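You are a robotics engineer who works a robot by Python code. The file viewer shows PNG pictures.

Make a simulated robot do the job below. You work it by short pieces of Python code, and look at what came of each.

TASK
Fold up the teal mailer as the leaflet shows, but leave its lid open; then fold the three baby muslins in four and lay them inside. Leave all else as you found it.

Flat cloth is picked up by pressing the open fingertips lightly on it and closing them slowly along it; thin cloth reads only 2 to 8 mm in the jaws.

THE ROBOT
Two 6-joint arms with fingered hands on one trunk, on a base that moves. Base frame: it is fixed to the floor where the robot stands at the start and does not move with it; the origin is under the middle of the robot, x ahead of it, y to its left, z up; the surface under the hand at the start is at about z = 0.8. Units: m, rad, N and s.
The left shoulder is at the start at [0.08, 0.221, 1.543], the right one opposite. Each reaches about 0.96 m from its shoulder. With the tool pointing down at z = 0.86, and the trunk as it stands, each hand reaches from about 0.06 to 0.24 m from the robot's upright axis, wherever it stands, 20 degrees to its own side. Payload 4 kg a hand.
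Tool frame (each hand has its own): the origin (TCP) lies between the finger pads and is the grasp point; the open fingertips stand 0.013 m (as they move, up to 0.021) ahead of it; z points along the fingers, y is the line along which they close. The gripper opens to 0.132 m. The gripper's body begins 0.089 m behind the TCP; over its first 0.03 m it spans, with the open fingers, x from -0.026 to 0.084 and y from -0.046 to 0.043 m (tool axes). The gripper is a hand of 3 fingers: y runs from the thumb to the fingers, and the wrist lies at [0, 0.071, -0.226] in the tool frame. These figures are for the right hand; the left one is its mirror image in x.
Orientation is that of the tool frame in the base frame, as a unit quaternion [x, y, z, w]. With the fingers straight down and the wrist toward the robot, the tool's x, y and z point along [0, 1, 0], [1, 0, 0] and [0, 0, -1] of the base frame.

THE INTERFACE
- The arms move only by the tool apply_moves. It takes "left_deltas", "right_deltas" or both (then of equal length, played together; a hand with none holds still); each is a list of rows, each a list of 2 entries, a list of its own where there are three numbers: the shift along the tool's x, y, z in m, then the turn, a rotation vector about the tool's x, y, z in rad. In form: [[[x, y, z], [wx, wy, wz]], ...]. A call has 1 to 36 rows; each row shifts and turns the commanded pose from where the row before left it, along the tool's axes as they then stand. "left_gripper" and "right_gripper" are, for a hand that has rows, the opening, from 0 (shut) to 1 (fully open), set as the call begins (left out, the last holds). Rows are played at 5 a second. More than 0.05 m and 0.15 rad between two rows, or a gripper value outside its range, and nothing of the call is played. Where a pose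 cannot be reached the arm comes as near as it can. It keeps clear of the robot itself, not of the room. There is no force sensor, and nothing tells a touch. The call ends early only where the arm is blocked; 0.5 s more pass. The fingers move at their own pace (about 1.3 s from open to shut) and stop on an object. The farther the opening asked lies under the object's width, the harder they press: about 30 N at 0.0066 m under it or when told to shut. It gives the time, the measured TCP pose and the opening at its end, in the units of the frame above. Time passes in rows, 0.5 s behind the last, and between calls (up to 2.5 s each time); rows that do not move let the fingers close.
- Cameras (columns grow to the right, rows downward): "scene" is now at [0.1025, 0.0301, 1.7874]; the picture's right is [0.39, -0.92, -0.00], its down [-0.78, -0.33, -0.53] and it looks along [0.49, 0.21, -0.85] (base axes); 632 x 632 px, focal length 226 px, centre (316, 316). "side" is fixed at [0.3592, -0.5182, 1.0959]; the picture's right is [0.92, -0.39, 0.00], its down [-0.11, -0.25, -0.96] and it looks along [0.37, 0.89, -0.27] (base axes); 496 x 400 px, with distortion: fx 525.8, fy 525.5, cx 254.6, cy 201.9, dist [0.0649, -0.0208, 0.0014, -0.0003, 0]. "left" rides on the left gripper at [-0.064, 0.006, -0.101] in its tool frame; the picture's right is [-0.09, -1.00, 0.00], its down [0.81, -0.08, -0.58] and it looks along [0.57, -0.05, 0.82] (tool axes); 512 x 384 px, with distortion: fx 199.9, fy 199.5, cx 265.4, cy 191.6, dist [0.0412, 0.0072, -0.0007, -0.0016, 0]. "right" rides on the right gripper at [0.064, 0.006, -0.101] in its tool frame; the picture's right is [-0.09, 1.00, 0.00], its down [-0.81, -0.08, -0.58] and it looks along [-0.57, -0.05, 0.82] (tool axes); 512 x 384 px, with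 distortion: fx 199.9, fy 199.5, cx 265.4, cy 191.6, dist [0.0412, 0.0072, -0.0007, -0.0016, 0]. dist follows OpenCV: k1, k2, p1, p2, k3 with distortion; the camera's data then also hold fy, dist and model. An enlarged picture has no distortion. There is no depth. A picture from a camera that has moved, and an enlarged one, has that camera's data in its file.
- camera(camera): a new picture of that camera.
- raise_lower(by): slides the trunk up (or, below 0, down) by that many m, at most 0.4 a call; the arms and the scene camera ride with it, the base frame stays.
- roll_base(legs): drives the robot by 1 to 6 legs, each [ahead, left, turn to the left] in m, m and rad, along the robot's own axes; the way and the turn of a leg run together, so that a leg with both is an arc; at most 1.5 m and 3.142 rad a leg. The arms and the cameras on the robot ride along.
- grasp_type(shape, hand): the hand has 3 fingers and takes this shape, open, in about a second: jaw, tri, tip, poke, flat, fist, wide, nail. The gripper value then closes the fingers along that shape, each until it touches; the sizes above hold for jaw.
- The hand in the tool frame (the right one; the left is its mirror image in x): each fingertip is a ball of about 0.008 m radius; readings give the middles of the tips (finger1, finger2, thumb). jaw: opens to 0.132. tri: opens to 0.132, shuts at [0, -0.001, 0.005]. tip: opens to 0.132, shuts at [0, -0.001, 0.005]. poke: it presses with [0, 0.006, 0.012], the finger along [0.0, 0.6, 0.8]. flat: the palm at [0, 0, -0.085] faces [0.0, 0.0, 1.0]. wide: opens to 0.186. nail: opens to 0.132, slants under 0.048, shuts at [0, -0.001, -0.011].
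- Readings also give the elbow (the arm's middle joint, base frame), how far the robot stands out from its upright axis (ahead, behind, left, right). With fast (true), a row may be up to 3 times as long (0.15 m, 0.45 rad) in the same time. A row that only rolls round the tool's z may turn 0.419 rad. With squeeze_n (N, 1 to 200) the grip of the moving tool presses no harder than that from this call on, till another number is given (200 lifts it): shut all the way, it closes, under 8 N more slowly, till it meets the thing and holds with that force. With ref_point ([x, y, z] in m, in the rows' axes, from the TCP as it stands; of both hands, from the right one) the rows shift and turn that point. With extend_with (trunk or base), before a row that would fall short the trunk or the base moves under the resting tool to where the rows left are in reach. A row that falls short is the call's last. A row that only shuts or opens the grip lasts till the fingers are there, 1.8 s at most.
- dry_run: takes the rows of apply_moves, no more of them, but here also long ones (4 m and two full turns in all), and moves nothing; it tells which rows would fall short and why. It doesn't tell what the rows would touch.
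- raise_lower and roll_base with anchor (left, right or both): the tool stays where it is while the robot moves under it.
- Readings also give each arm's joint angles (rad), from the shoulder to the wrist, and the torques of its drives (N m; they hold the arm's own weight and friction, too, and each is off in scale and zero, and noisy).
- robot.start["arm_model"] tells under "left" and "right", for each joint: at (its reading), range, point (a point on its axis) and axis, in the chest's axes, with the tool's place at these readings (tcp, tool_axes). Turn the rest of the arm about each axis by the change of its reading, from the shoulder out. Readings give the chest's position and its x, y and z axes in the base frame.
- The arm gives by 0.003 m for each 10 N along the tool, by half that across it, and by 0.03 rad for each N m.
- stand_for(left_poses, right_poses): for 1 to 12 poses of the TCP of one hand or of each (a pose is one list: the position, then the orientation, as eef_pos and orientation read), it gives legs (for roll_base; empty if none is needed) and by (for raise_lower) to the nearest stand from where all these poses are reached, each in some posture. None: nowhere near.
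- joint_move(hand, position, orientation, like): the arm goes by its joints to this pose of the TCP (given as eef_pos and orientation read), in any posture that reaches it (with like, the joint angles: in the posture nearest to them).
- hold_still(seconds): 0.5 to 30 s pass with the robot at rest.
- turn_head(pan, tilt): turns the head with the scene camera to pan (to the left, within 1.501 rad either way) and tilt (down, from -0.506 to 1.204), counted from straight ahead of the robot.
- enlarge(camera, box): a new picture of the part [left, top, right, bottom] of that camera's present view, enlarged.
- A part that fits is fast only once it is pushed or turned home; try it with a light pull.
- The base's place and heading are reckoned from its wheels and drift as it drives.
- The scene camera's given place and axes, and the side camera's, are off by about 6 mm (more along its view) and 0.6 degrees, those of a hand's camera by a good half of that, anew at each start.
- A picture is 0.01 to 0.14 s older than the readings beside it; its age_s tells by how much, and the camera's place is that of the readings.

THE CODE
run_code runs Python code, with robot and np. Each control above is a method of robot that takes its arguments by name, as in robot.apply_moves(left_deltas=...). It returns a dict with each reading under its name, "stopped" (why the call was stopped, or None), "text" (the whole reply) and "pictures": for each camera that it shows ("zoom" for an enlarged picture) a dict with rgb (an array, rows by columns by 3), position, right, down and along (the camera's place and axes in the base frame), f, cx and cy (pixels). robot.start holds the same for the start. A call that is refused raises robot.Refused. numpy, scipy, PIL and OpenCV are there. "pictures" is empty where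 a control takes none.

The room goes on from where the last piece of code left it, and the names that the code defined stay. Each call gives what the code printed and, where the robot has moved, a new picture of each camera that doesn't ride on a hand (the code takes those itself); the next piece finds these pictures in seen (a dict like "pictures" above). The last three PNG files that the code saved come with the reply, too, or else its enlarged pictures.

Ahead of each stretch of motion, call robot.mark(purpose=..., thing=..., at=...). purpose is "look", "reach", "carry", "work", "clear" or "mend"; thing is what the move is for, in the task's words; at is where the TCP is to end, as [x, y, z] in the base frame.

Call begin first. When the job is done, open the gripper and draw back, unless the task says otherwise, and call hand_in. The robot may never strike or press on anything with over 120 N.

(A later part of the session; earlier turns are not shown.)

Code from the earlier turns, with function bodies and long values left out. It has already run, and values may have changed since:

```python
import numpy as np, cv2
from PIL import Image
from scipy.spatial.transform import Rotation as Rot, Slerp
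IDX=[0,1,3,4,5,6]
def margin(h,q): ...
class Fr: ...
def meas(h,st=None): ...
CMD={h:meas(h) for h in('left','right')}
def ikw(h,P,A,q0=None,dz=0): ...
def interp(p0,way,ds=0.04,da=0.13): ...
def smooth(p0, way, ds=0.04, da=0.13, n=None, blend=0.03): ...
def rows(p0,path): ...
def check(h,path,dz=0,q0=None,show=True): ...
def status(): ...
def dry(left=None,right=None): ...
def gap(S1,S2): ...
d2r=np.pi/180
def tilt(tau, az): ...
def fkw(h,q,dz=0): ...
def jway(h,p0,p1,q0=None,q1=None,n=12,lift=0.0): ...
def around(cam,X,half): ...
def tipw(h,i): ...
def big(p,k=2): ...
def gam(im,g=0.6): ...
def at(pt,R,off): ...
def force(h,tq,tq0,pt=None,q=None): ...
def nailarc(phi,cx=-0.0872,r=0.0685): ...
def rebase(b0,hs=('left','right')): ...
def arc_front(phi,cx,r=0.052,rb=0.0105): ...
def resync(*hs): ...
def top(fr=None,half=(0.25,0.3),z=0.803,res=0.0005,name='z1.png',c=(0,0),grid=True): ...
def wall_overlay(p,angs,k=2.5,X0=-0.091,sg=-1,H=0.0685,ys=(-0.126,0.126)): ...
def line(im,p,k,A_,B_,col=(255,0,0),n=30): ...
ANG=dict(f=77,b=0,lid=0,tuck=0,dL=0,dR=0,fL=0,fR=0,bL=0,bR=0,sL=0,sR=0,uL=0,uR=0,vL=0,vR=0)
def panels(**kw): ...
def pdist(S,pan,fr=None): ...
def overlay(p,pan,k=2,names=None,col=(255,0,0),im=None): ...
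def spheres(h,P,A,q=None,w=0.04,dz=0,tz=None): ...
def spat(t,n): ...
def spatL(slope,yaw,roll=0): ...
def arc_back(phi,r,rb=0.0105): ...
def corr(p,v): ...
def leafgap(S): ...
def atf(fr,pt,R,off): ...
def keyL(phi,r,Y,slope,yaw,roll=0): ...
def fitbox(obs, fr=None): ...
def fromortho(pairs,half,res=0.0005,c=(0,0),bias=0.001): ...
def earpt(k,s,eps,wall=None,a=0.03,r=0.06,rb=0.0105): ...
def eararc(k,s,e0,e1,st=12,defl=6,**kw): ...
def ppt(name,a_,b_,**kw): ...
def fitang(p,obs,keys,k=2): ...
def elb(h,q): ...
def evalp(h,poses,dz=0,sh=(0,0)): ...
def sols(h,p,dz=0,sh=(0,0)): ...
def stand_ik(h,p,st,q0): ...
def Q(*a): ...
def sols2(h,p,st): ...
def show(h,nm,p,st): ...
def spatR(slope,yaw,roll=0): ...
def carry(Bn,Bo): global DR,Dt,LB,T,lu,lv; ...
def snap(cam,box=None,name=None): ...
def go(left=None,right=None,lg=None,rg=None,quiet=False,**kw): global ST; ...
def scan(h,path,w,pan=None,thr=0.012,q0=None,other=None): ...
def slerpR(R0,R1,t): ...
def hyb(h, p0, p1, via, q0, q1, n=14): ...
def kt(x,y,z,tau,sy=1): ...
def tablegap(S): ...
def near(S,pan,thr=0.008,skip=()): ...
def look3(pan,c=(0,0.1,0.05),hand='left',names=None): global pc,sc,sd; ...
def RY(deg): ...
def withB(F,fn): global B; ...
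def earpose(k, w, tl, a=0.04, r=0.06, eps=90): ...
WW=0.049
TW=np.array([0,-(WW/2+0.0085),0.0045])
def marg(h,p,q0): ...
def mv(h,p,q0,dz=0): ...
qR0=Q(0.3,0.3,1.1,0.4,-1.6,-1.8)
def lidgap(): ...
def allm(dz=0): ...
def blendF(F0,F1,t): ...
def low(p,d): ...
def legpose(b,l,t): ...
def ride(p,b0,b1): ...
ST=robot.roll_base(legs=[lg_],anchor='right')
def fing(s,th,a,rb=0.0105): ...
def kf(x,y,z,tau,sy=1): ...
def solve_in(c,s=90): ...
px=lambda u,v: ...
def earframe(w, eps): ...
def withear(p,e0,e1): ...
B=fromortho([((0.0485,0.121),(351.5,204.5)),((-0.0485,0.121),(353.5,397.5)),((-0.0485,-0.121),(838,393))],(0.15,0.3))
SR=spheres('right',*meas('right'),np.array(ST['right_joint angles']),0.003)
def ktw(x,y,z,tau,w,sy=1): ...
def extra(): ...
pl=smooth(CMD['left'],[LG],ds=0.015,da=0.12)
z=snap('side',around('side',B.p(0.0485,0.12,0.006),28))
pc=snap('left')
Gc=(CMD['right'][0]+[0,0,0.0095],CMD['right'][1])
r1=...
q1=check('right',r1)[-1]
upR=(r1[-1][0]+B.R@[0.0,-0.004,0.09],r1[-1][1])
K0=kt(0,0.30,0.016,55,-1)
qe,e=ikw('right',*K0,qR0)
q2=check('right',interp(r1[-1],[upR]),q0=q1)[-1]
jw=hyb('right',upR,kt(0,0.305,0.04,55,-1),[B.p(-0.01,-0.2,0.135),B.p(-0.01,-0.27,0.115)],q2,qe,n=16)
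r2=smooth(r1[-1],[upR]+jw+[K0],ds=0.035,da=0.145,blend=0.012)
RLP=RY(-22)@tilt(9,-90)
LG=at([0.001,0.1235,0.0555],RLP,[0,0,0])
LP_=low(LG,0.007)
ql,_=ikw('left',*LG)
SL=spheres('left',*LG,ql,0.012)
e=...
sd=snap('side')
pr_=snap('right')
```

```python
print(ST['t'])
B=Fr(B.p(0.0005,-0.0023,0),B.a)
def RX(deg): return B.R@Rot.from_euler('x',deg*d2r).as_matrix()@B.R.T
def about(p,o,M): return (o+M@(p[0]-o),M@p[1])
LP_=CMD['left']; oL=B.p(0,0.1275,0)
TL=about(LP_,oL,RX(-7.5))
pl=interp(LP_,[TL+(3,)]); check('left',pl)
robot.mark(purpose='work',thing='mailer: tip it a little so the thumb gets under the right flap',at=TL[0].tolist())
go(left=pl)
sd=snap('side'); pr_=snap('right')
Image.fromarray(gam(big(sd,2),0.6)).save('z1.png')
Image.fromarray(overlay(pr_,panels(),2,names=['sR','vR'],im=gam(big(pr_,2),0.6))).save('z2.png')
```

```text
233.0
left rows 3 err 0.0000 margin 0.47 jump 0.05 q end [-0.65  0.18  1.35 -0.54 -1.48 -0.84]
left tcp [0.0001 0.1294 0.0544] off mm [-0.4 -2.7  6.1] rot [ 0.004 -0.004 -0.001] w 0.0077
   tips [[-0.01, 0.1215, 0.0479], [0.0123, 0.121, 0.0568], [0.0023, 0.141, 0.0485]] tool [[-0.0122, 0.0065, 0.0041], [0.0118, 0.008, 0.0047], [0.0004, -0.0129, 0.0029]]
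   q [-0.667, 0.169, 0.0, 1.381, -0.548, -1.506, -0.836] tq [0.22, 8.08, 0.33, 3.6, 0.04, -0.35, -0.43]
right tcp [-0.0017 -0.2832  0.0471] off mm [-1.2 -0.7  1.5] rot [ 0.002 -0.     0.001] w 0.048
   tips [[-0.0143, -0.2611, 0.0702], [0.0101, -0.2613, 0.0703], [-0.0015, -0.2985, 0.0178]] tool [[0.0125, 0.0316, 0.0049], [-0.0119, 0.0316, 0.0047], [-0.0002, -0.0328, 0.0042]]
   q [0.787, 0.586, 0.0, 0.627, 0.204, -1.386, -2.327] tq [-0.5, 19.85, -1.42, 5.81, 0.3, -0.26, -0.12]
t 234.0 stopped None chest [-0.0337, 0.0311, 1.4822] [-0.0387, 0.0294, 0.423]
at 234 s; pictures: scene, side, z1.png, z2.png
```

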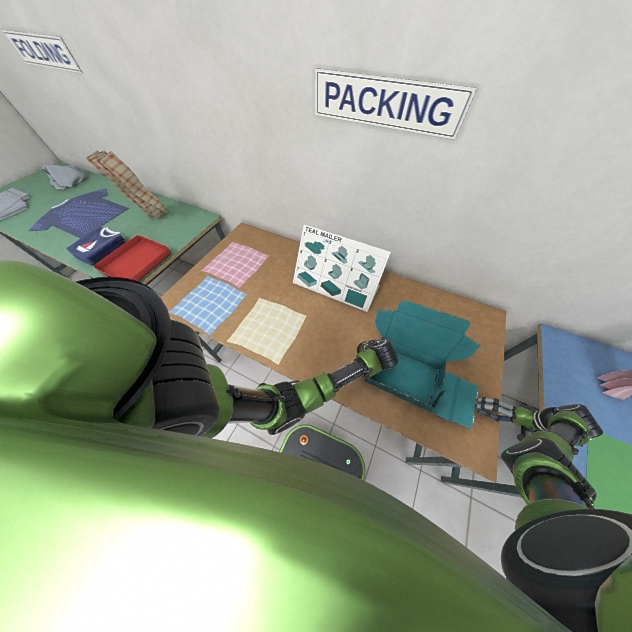

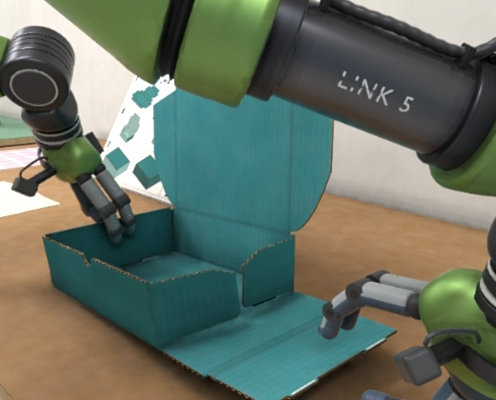

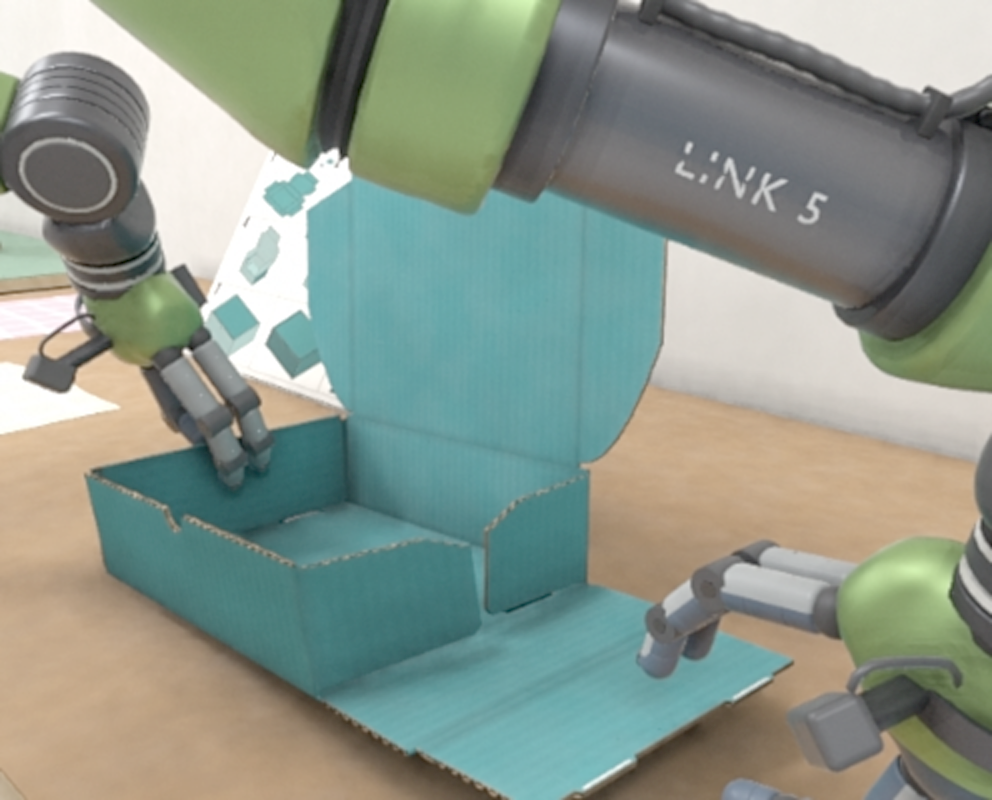

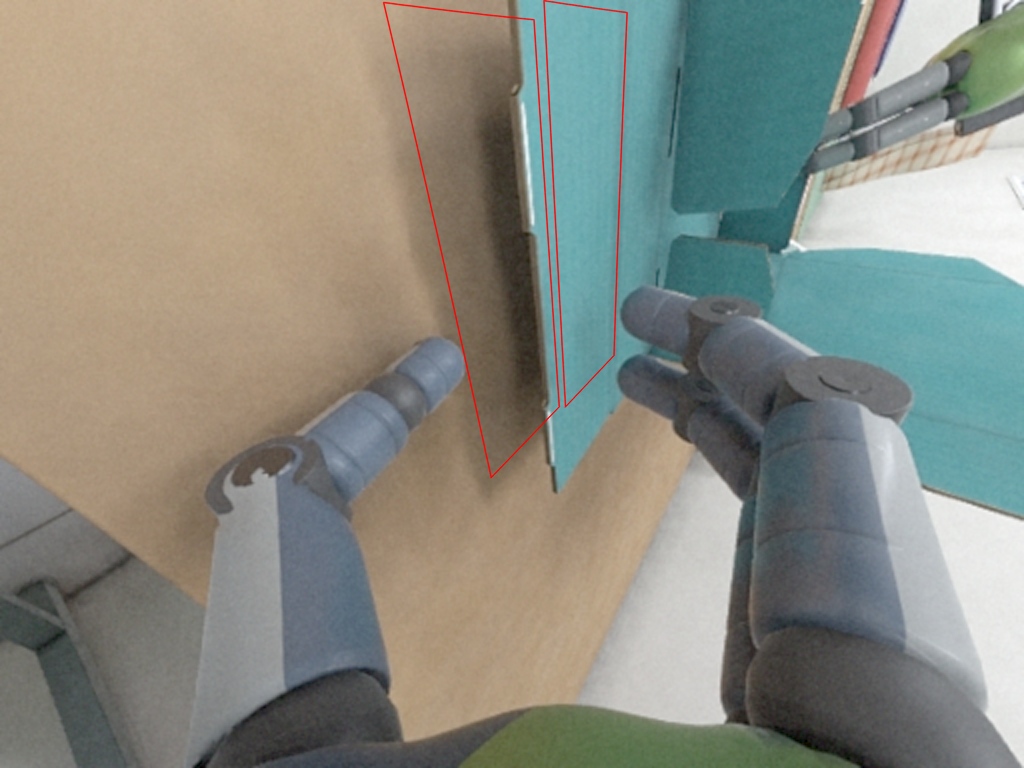

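```python
ra=smooth(CMD['right'],[kt(0,0.251,0.018,56,-1),kt(0,0.249,0.03,58,-1)],ds=0.018,blend=0.005)
rb_=smooth(ra[-1],[kt(0,0.242,0.048,61,-1),kt(0,0.214,0.077,66,-1),kt(0,0.198,0.089,69,-1)],ds=0.016,da=0.1,blend=0.005)
LH=low(about(LP_,oL,RX(1.2)),0.004)
pl=[CMD['left']]*(len(ra)-1)+interp(CMD['left'],[LH+(3,)])
check('right',ra+rb_); check('left',pl); dry(left=pl,right=ra+[ra[-1]]+rb_)
robot.mark(purpose='work',thing='right side wall of the mailer: raise it',at=rb_[-1][0].tolist())
go(left=pl,right=ra+[ra[-1]]+rb_)
ANG.update(sR=52,uR=6,vR=6,fR=86)
s2=snap('scene',around('scene',B.p(0,-0.06,0.05),62)); sd=snap('side'); pr_=snap('right')
Image.fromarray(overlay(s2,panels(),2)).save('z1.png')
Image.fromarray(overlay(sd,panels(),2,im=gam(big(sd,2),0.6))).save('z2.png')
Image.fromarray(overlay(pr_,panels(),2,names=['sR','vR'],im=gam(big(pr_,2),0.6))).save('z3.png')
```

```text
right rows 11 err 0.0000 margin 0.28 jump 0.08 q end [ 0.7   0.41  1.02  0.41 -1.73 -2.18]
left rows 7 err 0.0000 margin 0.45 jump 0.04 q end [-0.72  0.25  1.23 -0.66 -1.56 -0.79]
every row is in reach
left fingertips at the last pose, as now bent (base frame): [[0.452, 0.178, 0.839], [0.474, 0.184, 0.847], [0.457, 0.201, 0.842]]
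right fingertips at the last pose, as now bent (base frame): [[0.545, -0.098, 0.951], [0.568, -0.09, 0.951], [0.565, -0.117, 0.891]]
left tcp [0.0002 0.1251 0.0536] off mm [-0.3  0.4  9.1] rot [-0.    -0.009  0.005] w 0.0084
   tips [[-0.0099, 0.1182, 0.046], [0.0119, 0.1175, 0.0561], [0.0024, 0.1375, 0.0495]] tool [[-0.0122, 0.0065, 0.0041], [0.0118, 0.0072, 0.0032], [0.0004, -0.0129, 0.0029]]
   q [-0.735, 0.234, 0.0, 1.281, -0.67, -1.588, -0.798] tq [-5.33, 8.88, 0.07, 2.34, 2.55, 1.21, -0.74]
right tcp [-0.0012 -0.1926  0.1233] off mm [-1.2 -2.2  1.9] rot [-0.004 -0.001 -0.002] w 0.0496
   tips [[-0.0137, -0.1765, 0.151], [0.0107, -0.1768, 0.1511], [-0.0008, -0.2018, 0.091]] tool [[0.0125, 0.0316, 0.0049], [-0.0119, 0.0316, 0.0047], [-0.0004, -0.0335, 0.0031]]
   q [0.714, 0.401, 0.0, 1.045, 0.407, -1.74, -2.185] tq [-2.54, 15.44, -1.44, 6.3, 1.32, -1.05, -0.01]
t 236.9 stopped None chest [-0.0348, 0.0318, 1.4822] [-0.0387, 0.0294, 0.423]
at 237 s; pictures: scene, side, z1.png, z2.png, z3.png
```

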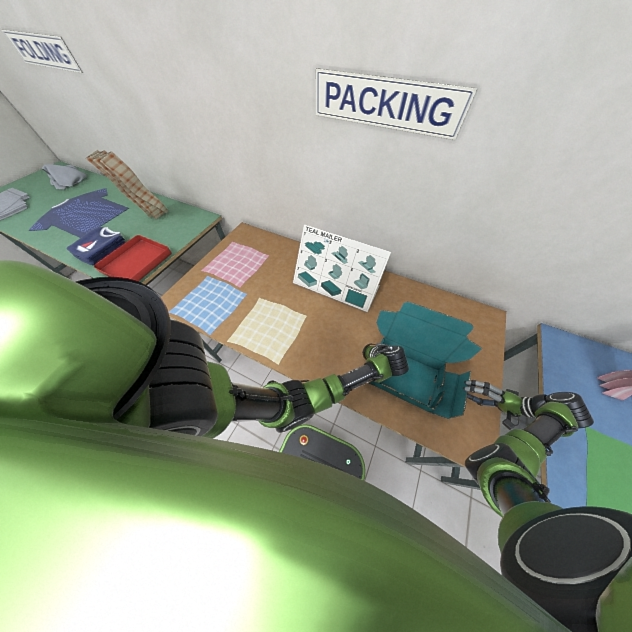

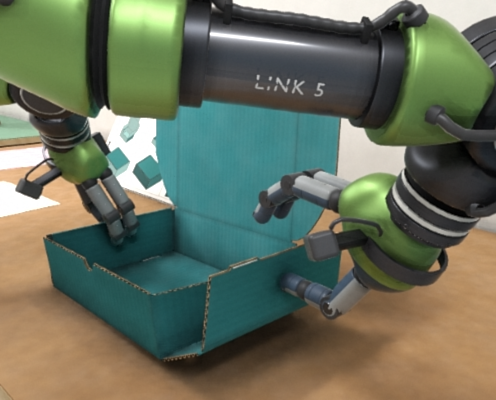

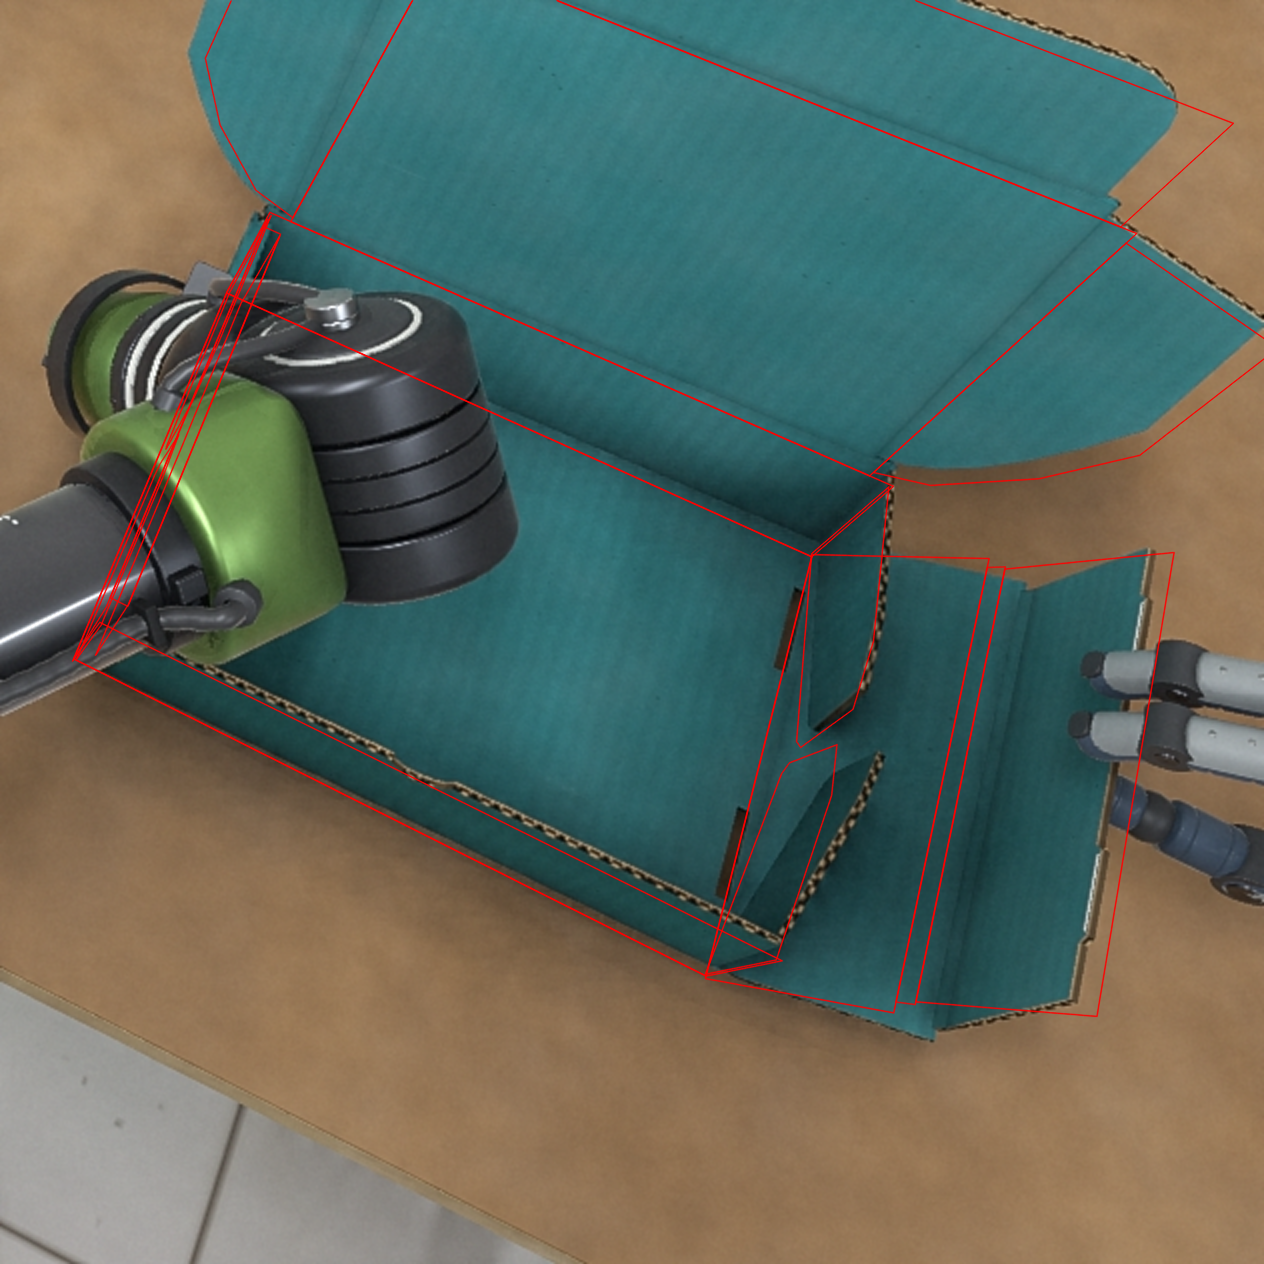

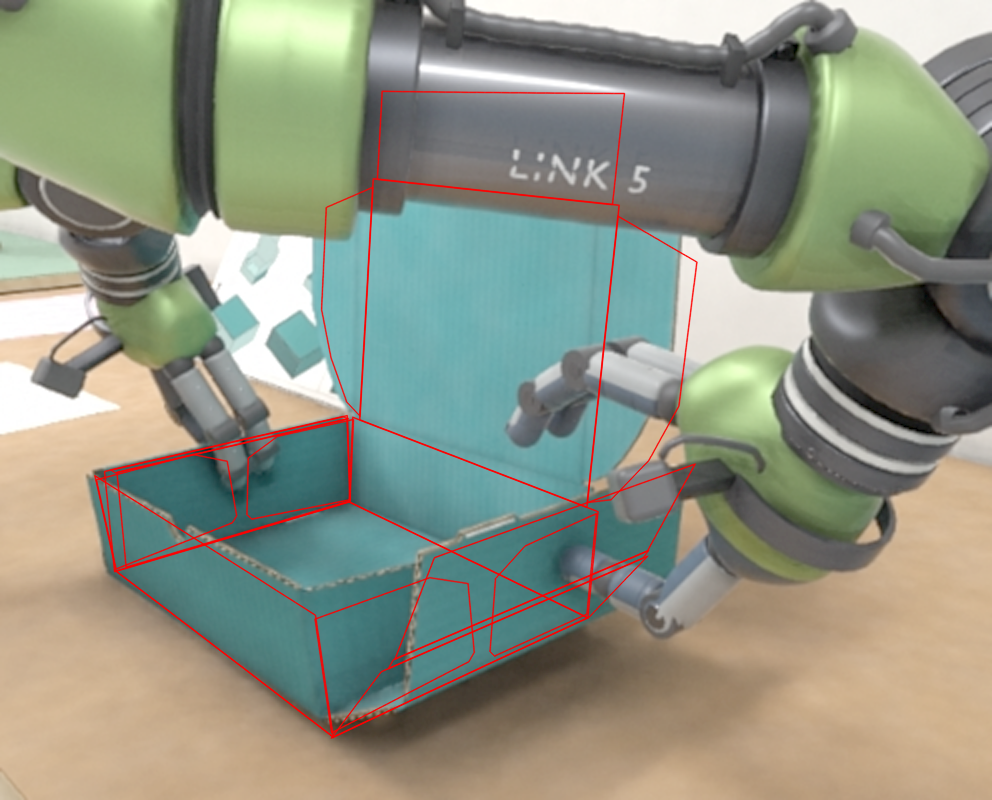

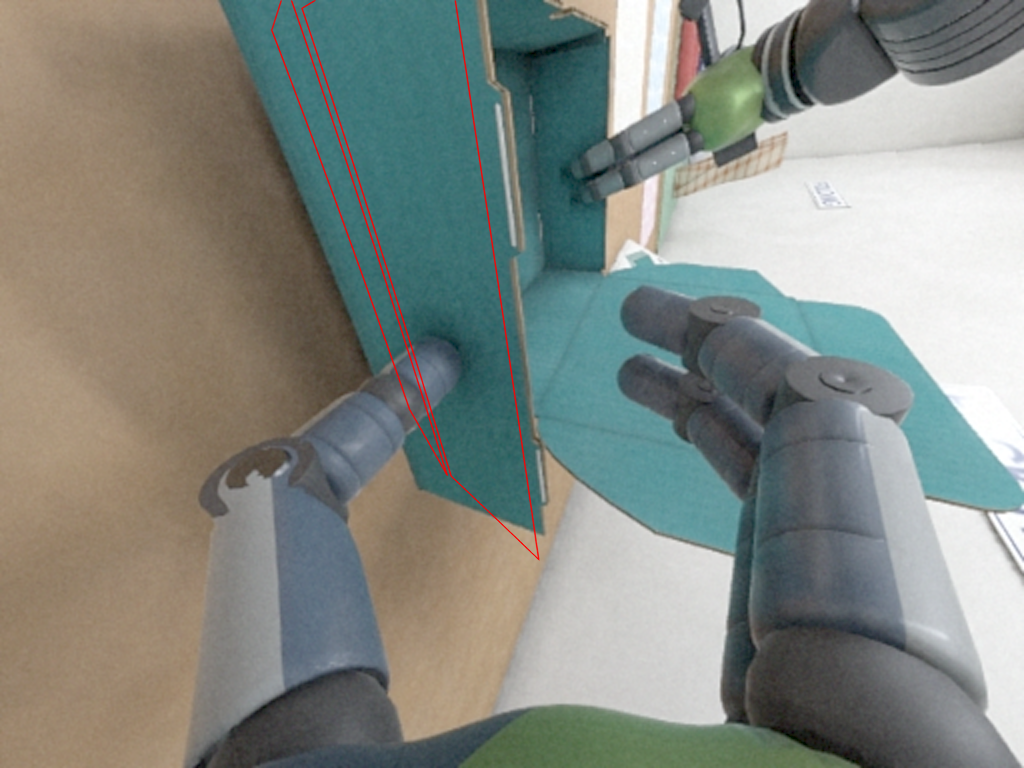

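```python
XN=-0.035
way=[kf(-0.015,0.18,0.115,52,-1),kf(XN,0.172,0.082,34,-1),kf(XN,0.166,0.056,25,-1),kf(XN,0.137,0.055,24,-1),kf(XN,0.121,0.058,15,-1)]
pr=smooth(CMD['right'],way,ds=0.016,da=0.12,blend=0.005)
SL=spheres('left',*meas('left'),np.array(ST['left_joint angles']),0.012)
ANG.update(fR=74)
qs=scan('right',pr,WW,pan={k:v for k,v in panels().items() if k not in('sR','uR','vR')},thr=0.008,other=SL)
print([B.inv(P+A@TW)[1:].round(3).tolist() for P,A in pr]); dry(right=pr)
```

```text
right rows 11 err 0.0000 margin 0.29 jump 0.10 q end [ 0.26  0.03  1.59 -0.43 -1.55 -1.75]
7 [-0.035 -0.187  0.046] fR:-2(#21)   
8 [-0.035 -0.172  0.046] fR:-10(#11)   
9 [-0.035 -0.16   0.051] fR:2(#10)   
10 [-0.035 -0.154  0.054] fR:8(#10)   
[[-0.202, 0.084], [-0.211, 0.074], [-0.22, 0.064], [-0.223, 0.057], [-0.225, 0.051], [-0.227, 0.044], [-0.226, 0.032], [-0.215, 0.029], [-0.2, 0.029], [-0.19, 0.037], [-0.185, 0.041]]
every row is in reach
right fingertips at the last pose, as now bent (base frame): [[0.495, -0.06, 0.859], [0.518, -0.052, 0.859], [0.528, -0.117, 0.843]]
at 237 s; pictures: scene, side
```

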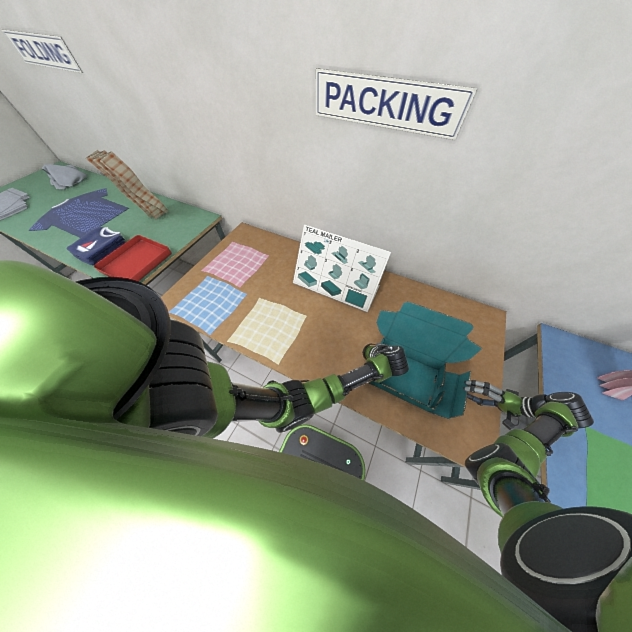

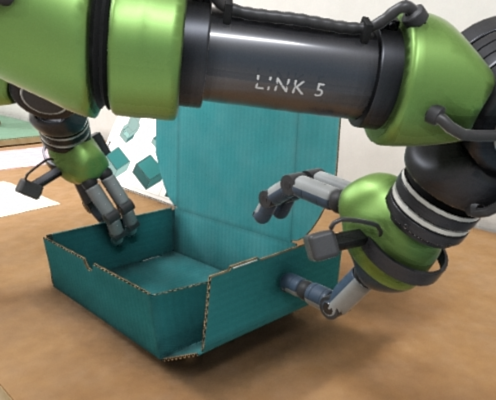

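```python
print(ANG)
print(len(pr))
for p in pr: print(np.round(B.inv(p[0]),4))
```

```text
{'f': 84, 'b': 85, 'lid': -1, 'tuck': 0, 'dL': 0, 'dR': 0, 'fL': 90, 'fR': 74, 'bL': 90, 'bR': 84, 'sL': 90, 'sR': 52, 'uL': 90, 'uR': 6, 'vL': 90, 'vR': 6}
11
[-0.0029 -0.193   0.1158]
[-0.0086 -0.1983  0.1046]
[-0.0143 -0.2036  0.0935]
[-0.0213 -0.2036  0.0844]
[-0.0285 -0.2028  0.0756]
[-0.0349 -0.2018  0.066 ]
[-0.035  -0.1989  0.0513]
[-0.035  -0.1866  0.0464]
[-0.035  -0.1715  0.0463]
[-0.035  -0.1596  0.0514]
[-0.035  -0.1542  0.0543]
at 237 s; pictures: none, as the robot has not moved
```

```python
status()
look3(panels(sR=28,uR=32,vR=33),c=(0,-0.12,0.05),hand='right')
```

```text
left tcp [0.0002 0.1251 0.0536] off mm [-0.3  0.4  9.1] rot [-0.    -0.009  0.005] w 0.0084
   tips [[-0.0099, 0.1182, 0.046], [0.0119, 0.1175, 0.0561], [0.0024, 0.1375, 0.0495]] tool [[-0.0122, 0.0065, 0.0041], [0.0118, 0.0072, 0.0032], [0.0004, -0.0129, 0.0029]]
   q [-0.735, 0.234, 0.0, 1.281, -0.67, -1.588, -0.798] tq [-5.33, 8.88, 0.07, 2.34, 2.55, 1.21, -0.74]
right tcp [-0.0012 -0.1926  0.1233] off mm [-1.2 -2.2  1.9] rot [-0.004 -0.001 -0.002] w 0.0496
   tips [[-0.0137, -0.1765, 0.151], [0.0107, -0.1768, 0.1511], [-0.0008, -0.2018, 0.091]] tool [[0.0125, 0.0316, 0.0049], [-0.0119, 0.0316, 0.0047], [-0.0004, -0.0335, 0.0031]]
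   q [0.714, 0.401, 0.0, 1.045, 0.407, -1.74, -2.185] tq [-2.54, 15.44, -1.44, 6.3, 1.32, -1.05, -0.01]
t 236.9 stopped None chest [-0.0348, 0.0318, 1.4822] [-0.0387, 0.0294, 0.423]
at 237 s; pictures: z1.png, z2.png, z3.png
```

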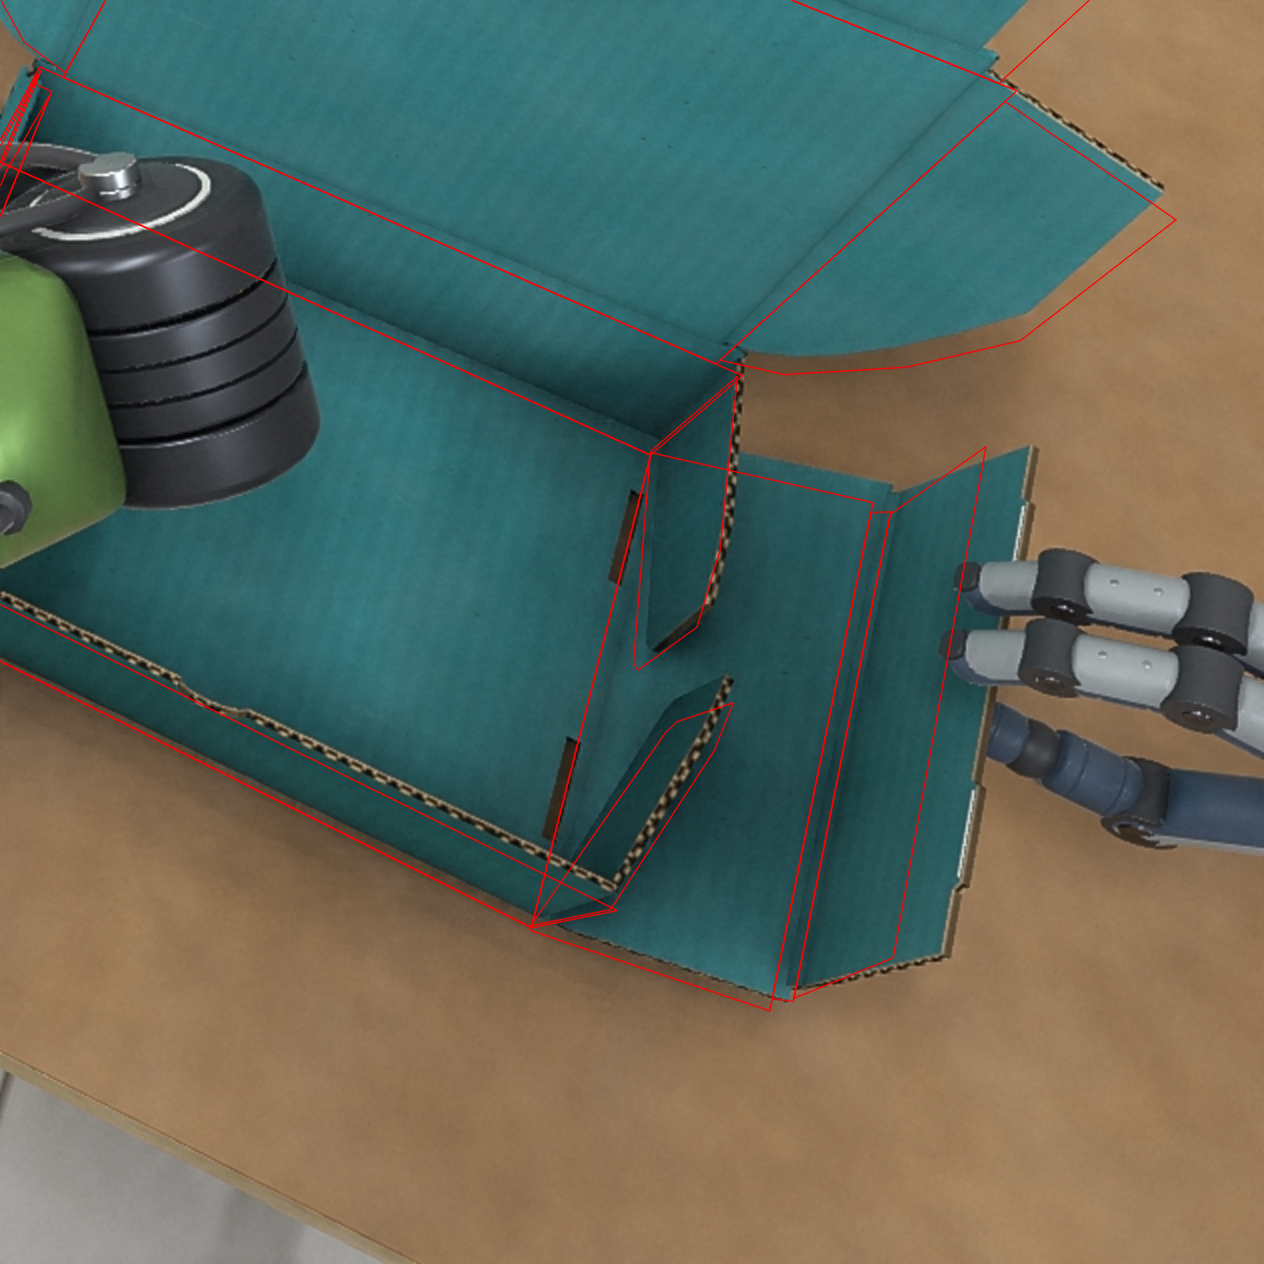

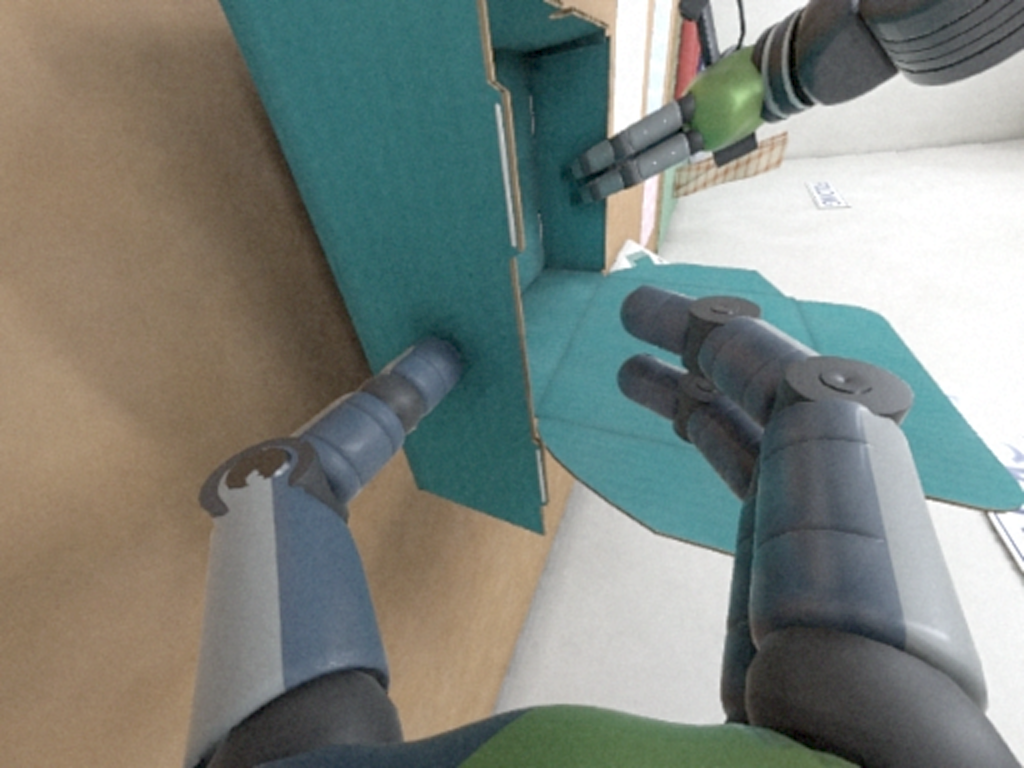

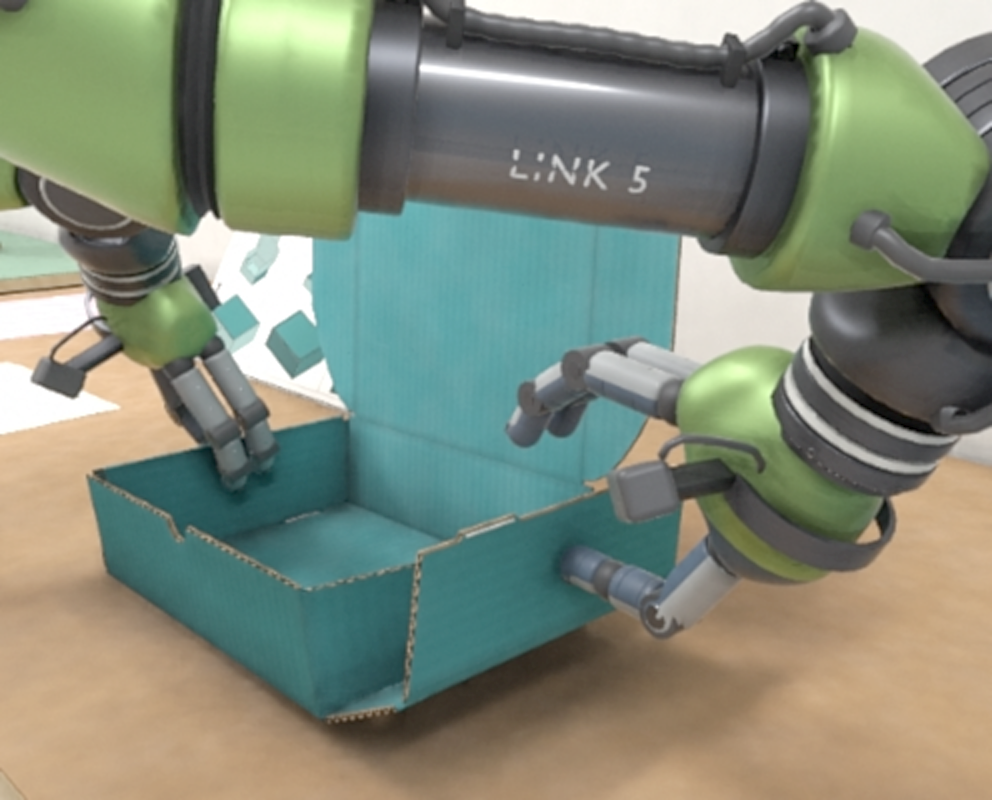

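```python
robot.mark(purpose='mend',thing='front right ear of the teal mailer',at=pr[-1][0].tolist())
go(right=pr)
look3(panels(sR=40,uR=20,vR=20,fR=90),c=(0,-0.12,0.05),hand='right')
```

```text
left tcp [0.0003 0.1223 0.0534] off mm [-0.2 -2.5  8.9] rot [-0.001 -0.009  0.   ] w 0.0087
   tips [[-0.0098, 0.1153, 0.0458], [0.012, 0.1146, 0.0559], [0.0016, 0.1344, 0.0496]] tool [[-0.0122, 0.0065, 0.0041], [0.0118, 0.0072, 0.0032], [-0.0003, -0.0126, 0.0023]]
   q [-0.738, 0.239, 0.0, 1.274, -0.67, -1.585, -0.798] tq [-1.1, 6.96, -0.02, 1.75, 0.98, -0.04, -0.51]
right tcp [-0.0359 -0.1556  0.0563] off mm [-0.9 -1.4  2. ] rot [-0.006 -0.004 -0.   ] w 0.0329
   tips [[-0.0479, -0.1397, 0.0581], [-0.0236, -0.1395, 0.0592], [-0.0364, -0.1731, 0.0524]] tool [[0.012, 0.0158, 0.0022], [-0.0123, 0.0163, 0.0013], [0.0006, -0.018, -0.0007]]
   q [0.265, 0.021, 0.0, 1.616, -0.435, -1.552, -1.759] tq [-1.77, 9.55, -1.19, 5.97, 0.45, 0.0, -0.07]
t 239.7 stopped None chest [-0.0351, 0.0313, 1.4821] [-0.0387, 0.0294, 0.423]
at 240 s; pictures: scene, side, z1.png, z2.png, z3.png
```

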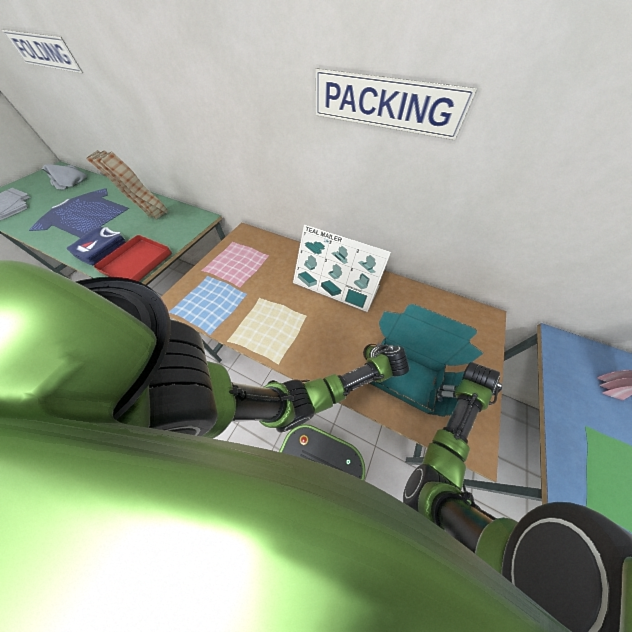

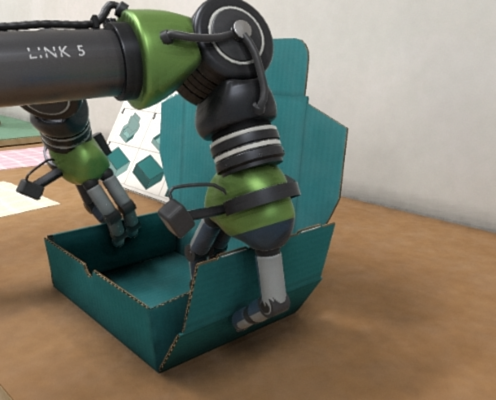

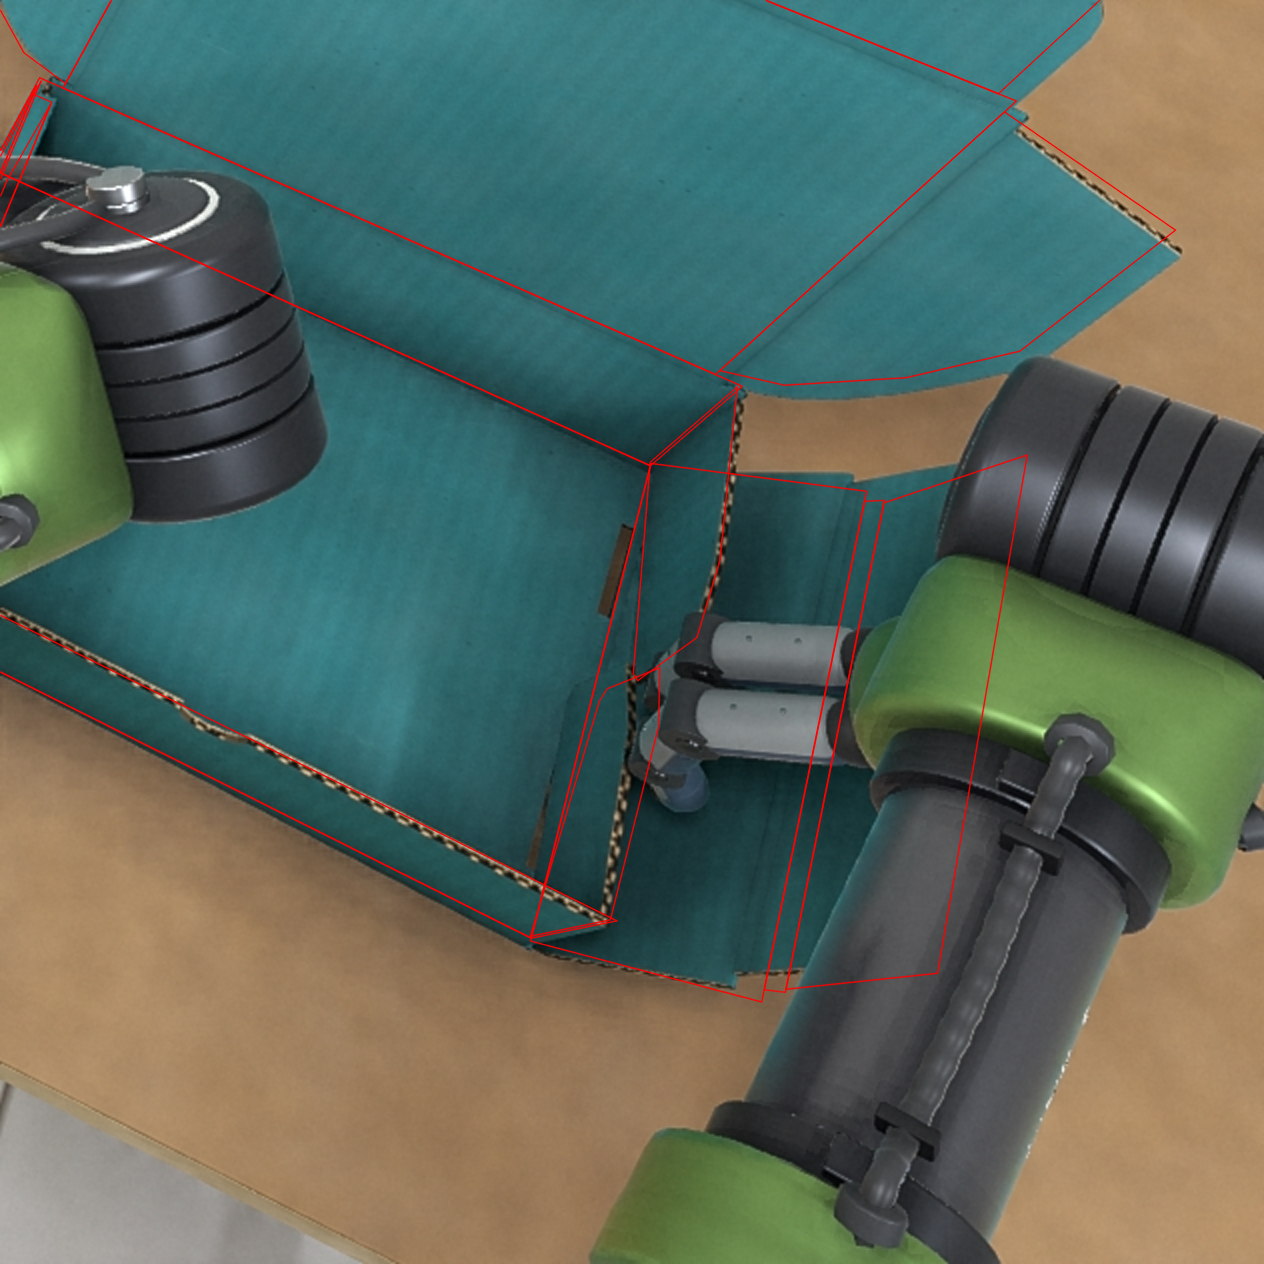

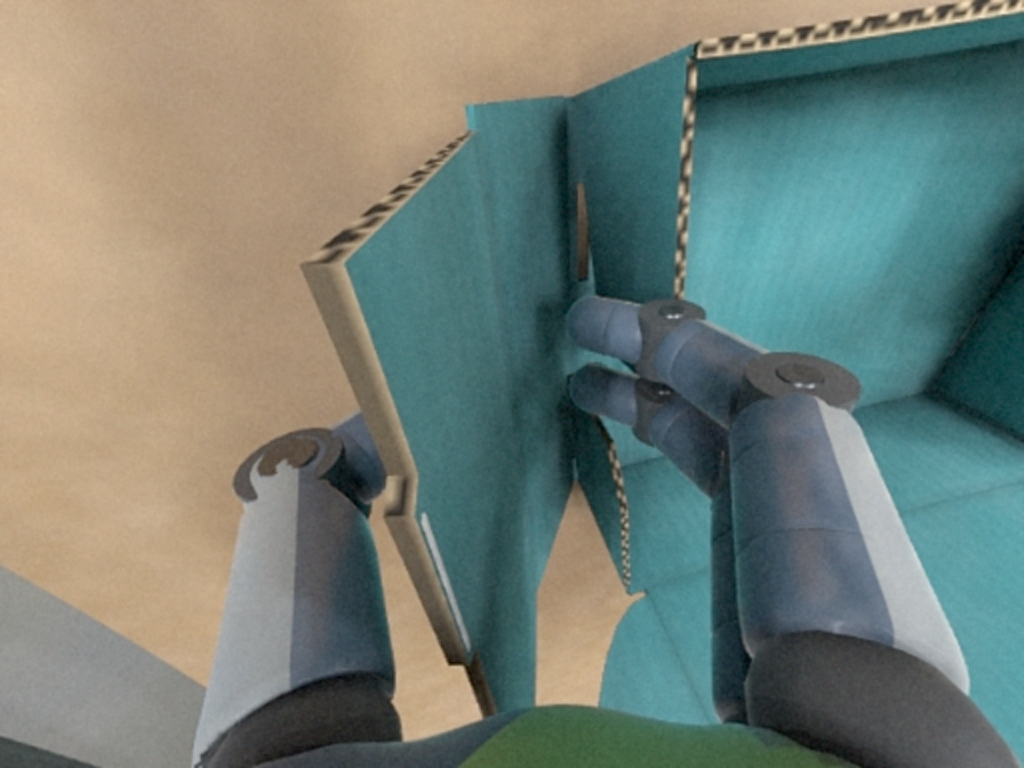

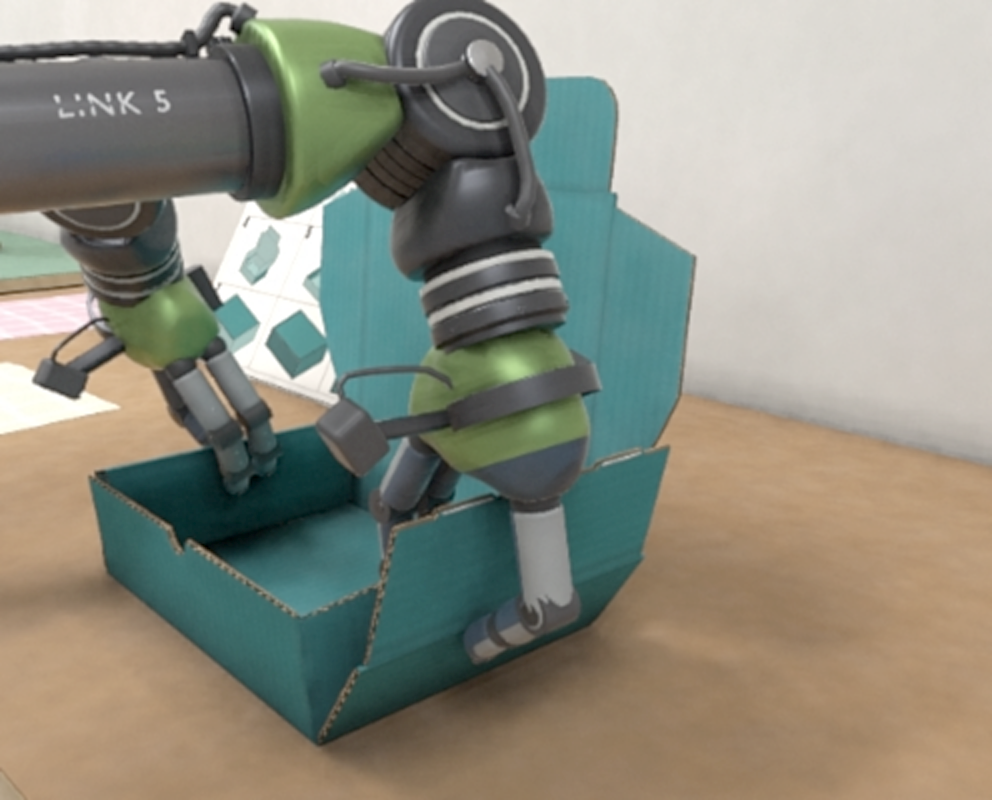

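```python
way=[kt(-0.034,0.164,0.072,22,-1),kt(-0.02,0.158,0.094,50,-1),kt(0,0.150,0.107,78,-1)]
pr=smooth(CMD['right'],way,0.02,0.12,blend=0.012)
SL=spheres('left',*meas('left'),np.array(ST['left_joint angles']),0.008)
qs=scan('right',pr,WW,panels(sR=70,uR=10,vR=10,fR=90,bR=88),other=SL)
print(len(pr)); dry(right=pr)
```

```text
right rows 11 err 0.0000 margin 0.23 jump 0.13 q end [ 0.67  0.38  1.03  0.55 -1.78 -2.14]
0 [-0.035 -0.149  0.063] fR:-1(#10) vR:4(#18)   
1 [-0.034 -0.14   0.08 ] sR:9(#0) uR:9(#0) vR:10(#0)   
2 [-0.032 -0.136  0.094] sR:6(#0) uR:2(#0) vR:2(#0)   
3 [-0.028 -0.137  0.102] sR:8(#0) uR:3(#0) vR:1(#0)   
4 [-0.025 -0.138  0.111] sR:11(#0) uR:5(#0) vR:-1(#0)   
5 [-0.021 -0.14   0.119] uR:9(#0) vR:-3(#0)   
6 [-0.017 -0.141  0.125] vR:-4(#0)   
7 [-0.012 -0.143  0.129] vR:-6(#0)   
8 [-0.007 -0.145  0.134] vR:-8(#0)   
9 [-0.002 -0.147  0.138] vR:-10(#0)   
10 [ 0.    -0.148  0.14 ] vR:-9(#0)   
11
every row is in reach
right fingertips at the last pose, as now bent (base frame): [[0.535, -0.068, 0.957], [0.558, -0.06, 0.957], [0.549, -0.072, 0.924]]
at 240 s; pictures: scene, side
```

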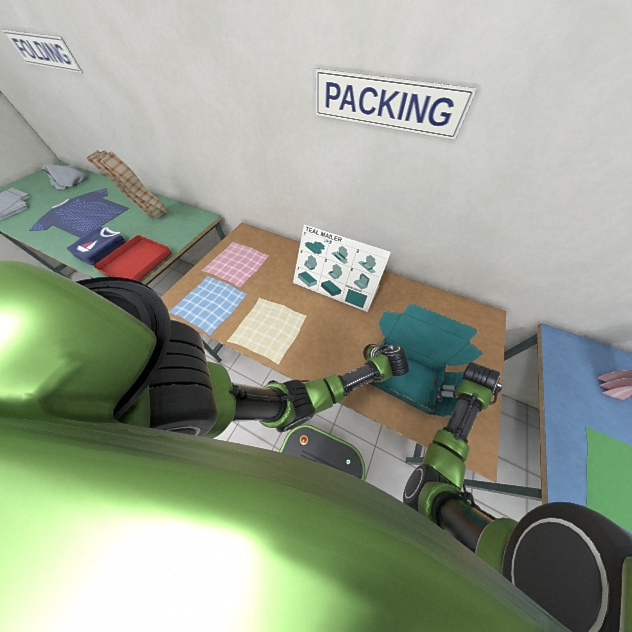

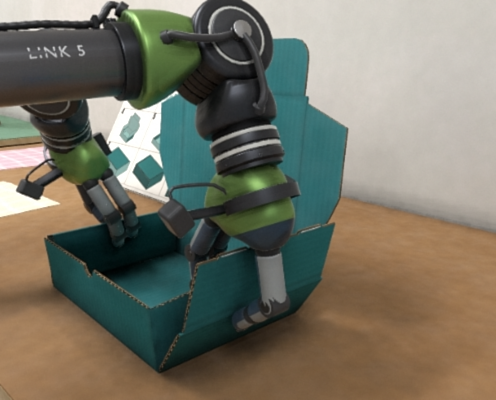

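```python
robot.mark(purpose='work',thing='right side wall of the teal mailer',at=pr[-1][0].tolist())
go(right=pr,rg=WW/0.132)
look3(panels(sR=72,uR=15,vR=15,fR=88,bR=88),c=(0,-0.12,0.05),hand='right')
```

```text
left tcp [0.0005 0.1229 0.0528] off mm [ 0.  -1.9  8.3] rot [-0.009 -0.007  0.007] w 0.0093
   tips [[-0.01, 0.1144, 0.0451], [0.0127, 0.117, 0.055], [0.003, 0.1353, 0.0475]] tool [[-0.0127, 0.008, 0.0043], [0.0121, 0.0055, 0.0034], [0.0003, -0.0131, 0.004]]
   q [-0.735, 0.236, 0.0, 1.278, -0.663, -1.585, -0.794] tq [-3.0, 8.5, 0.0, 1.79, 1.26, 0.19, -0.8]
right tcp [-0.0018 -0.1504  0.1429] off mm [-1.8 -2.9  2.7] rot [-0.003  0.002  0.003] w 0.0502
   tips [[-0.0138, -0.1391, 0.1744], [0.0102, -0.1389, 0.1739], [-0.0017, -0.1545, 0.1086]] tool [[0.012, 0.0332, 0.0045], [-0.012, 0.0327, 0.0047], [-0.0001, -0.0344, 0.0033]]
   q [0.677, 0.37, 0.0, 1.061, 0.548, -1.801, -2.138] tq [-2.63, 15.54, -1.72, 5.74, 1.55, -0.47, 0.06]
t 242.7 stopped None chest [-0.0344, 0.0309, 1.4822] [-0.0387, 0.0294, 0.423]
at 243 s; pictures: scene, side, z1.png, z2.png, z3.png
```

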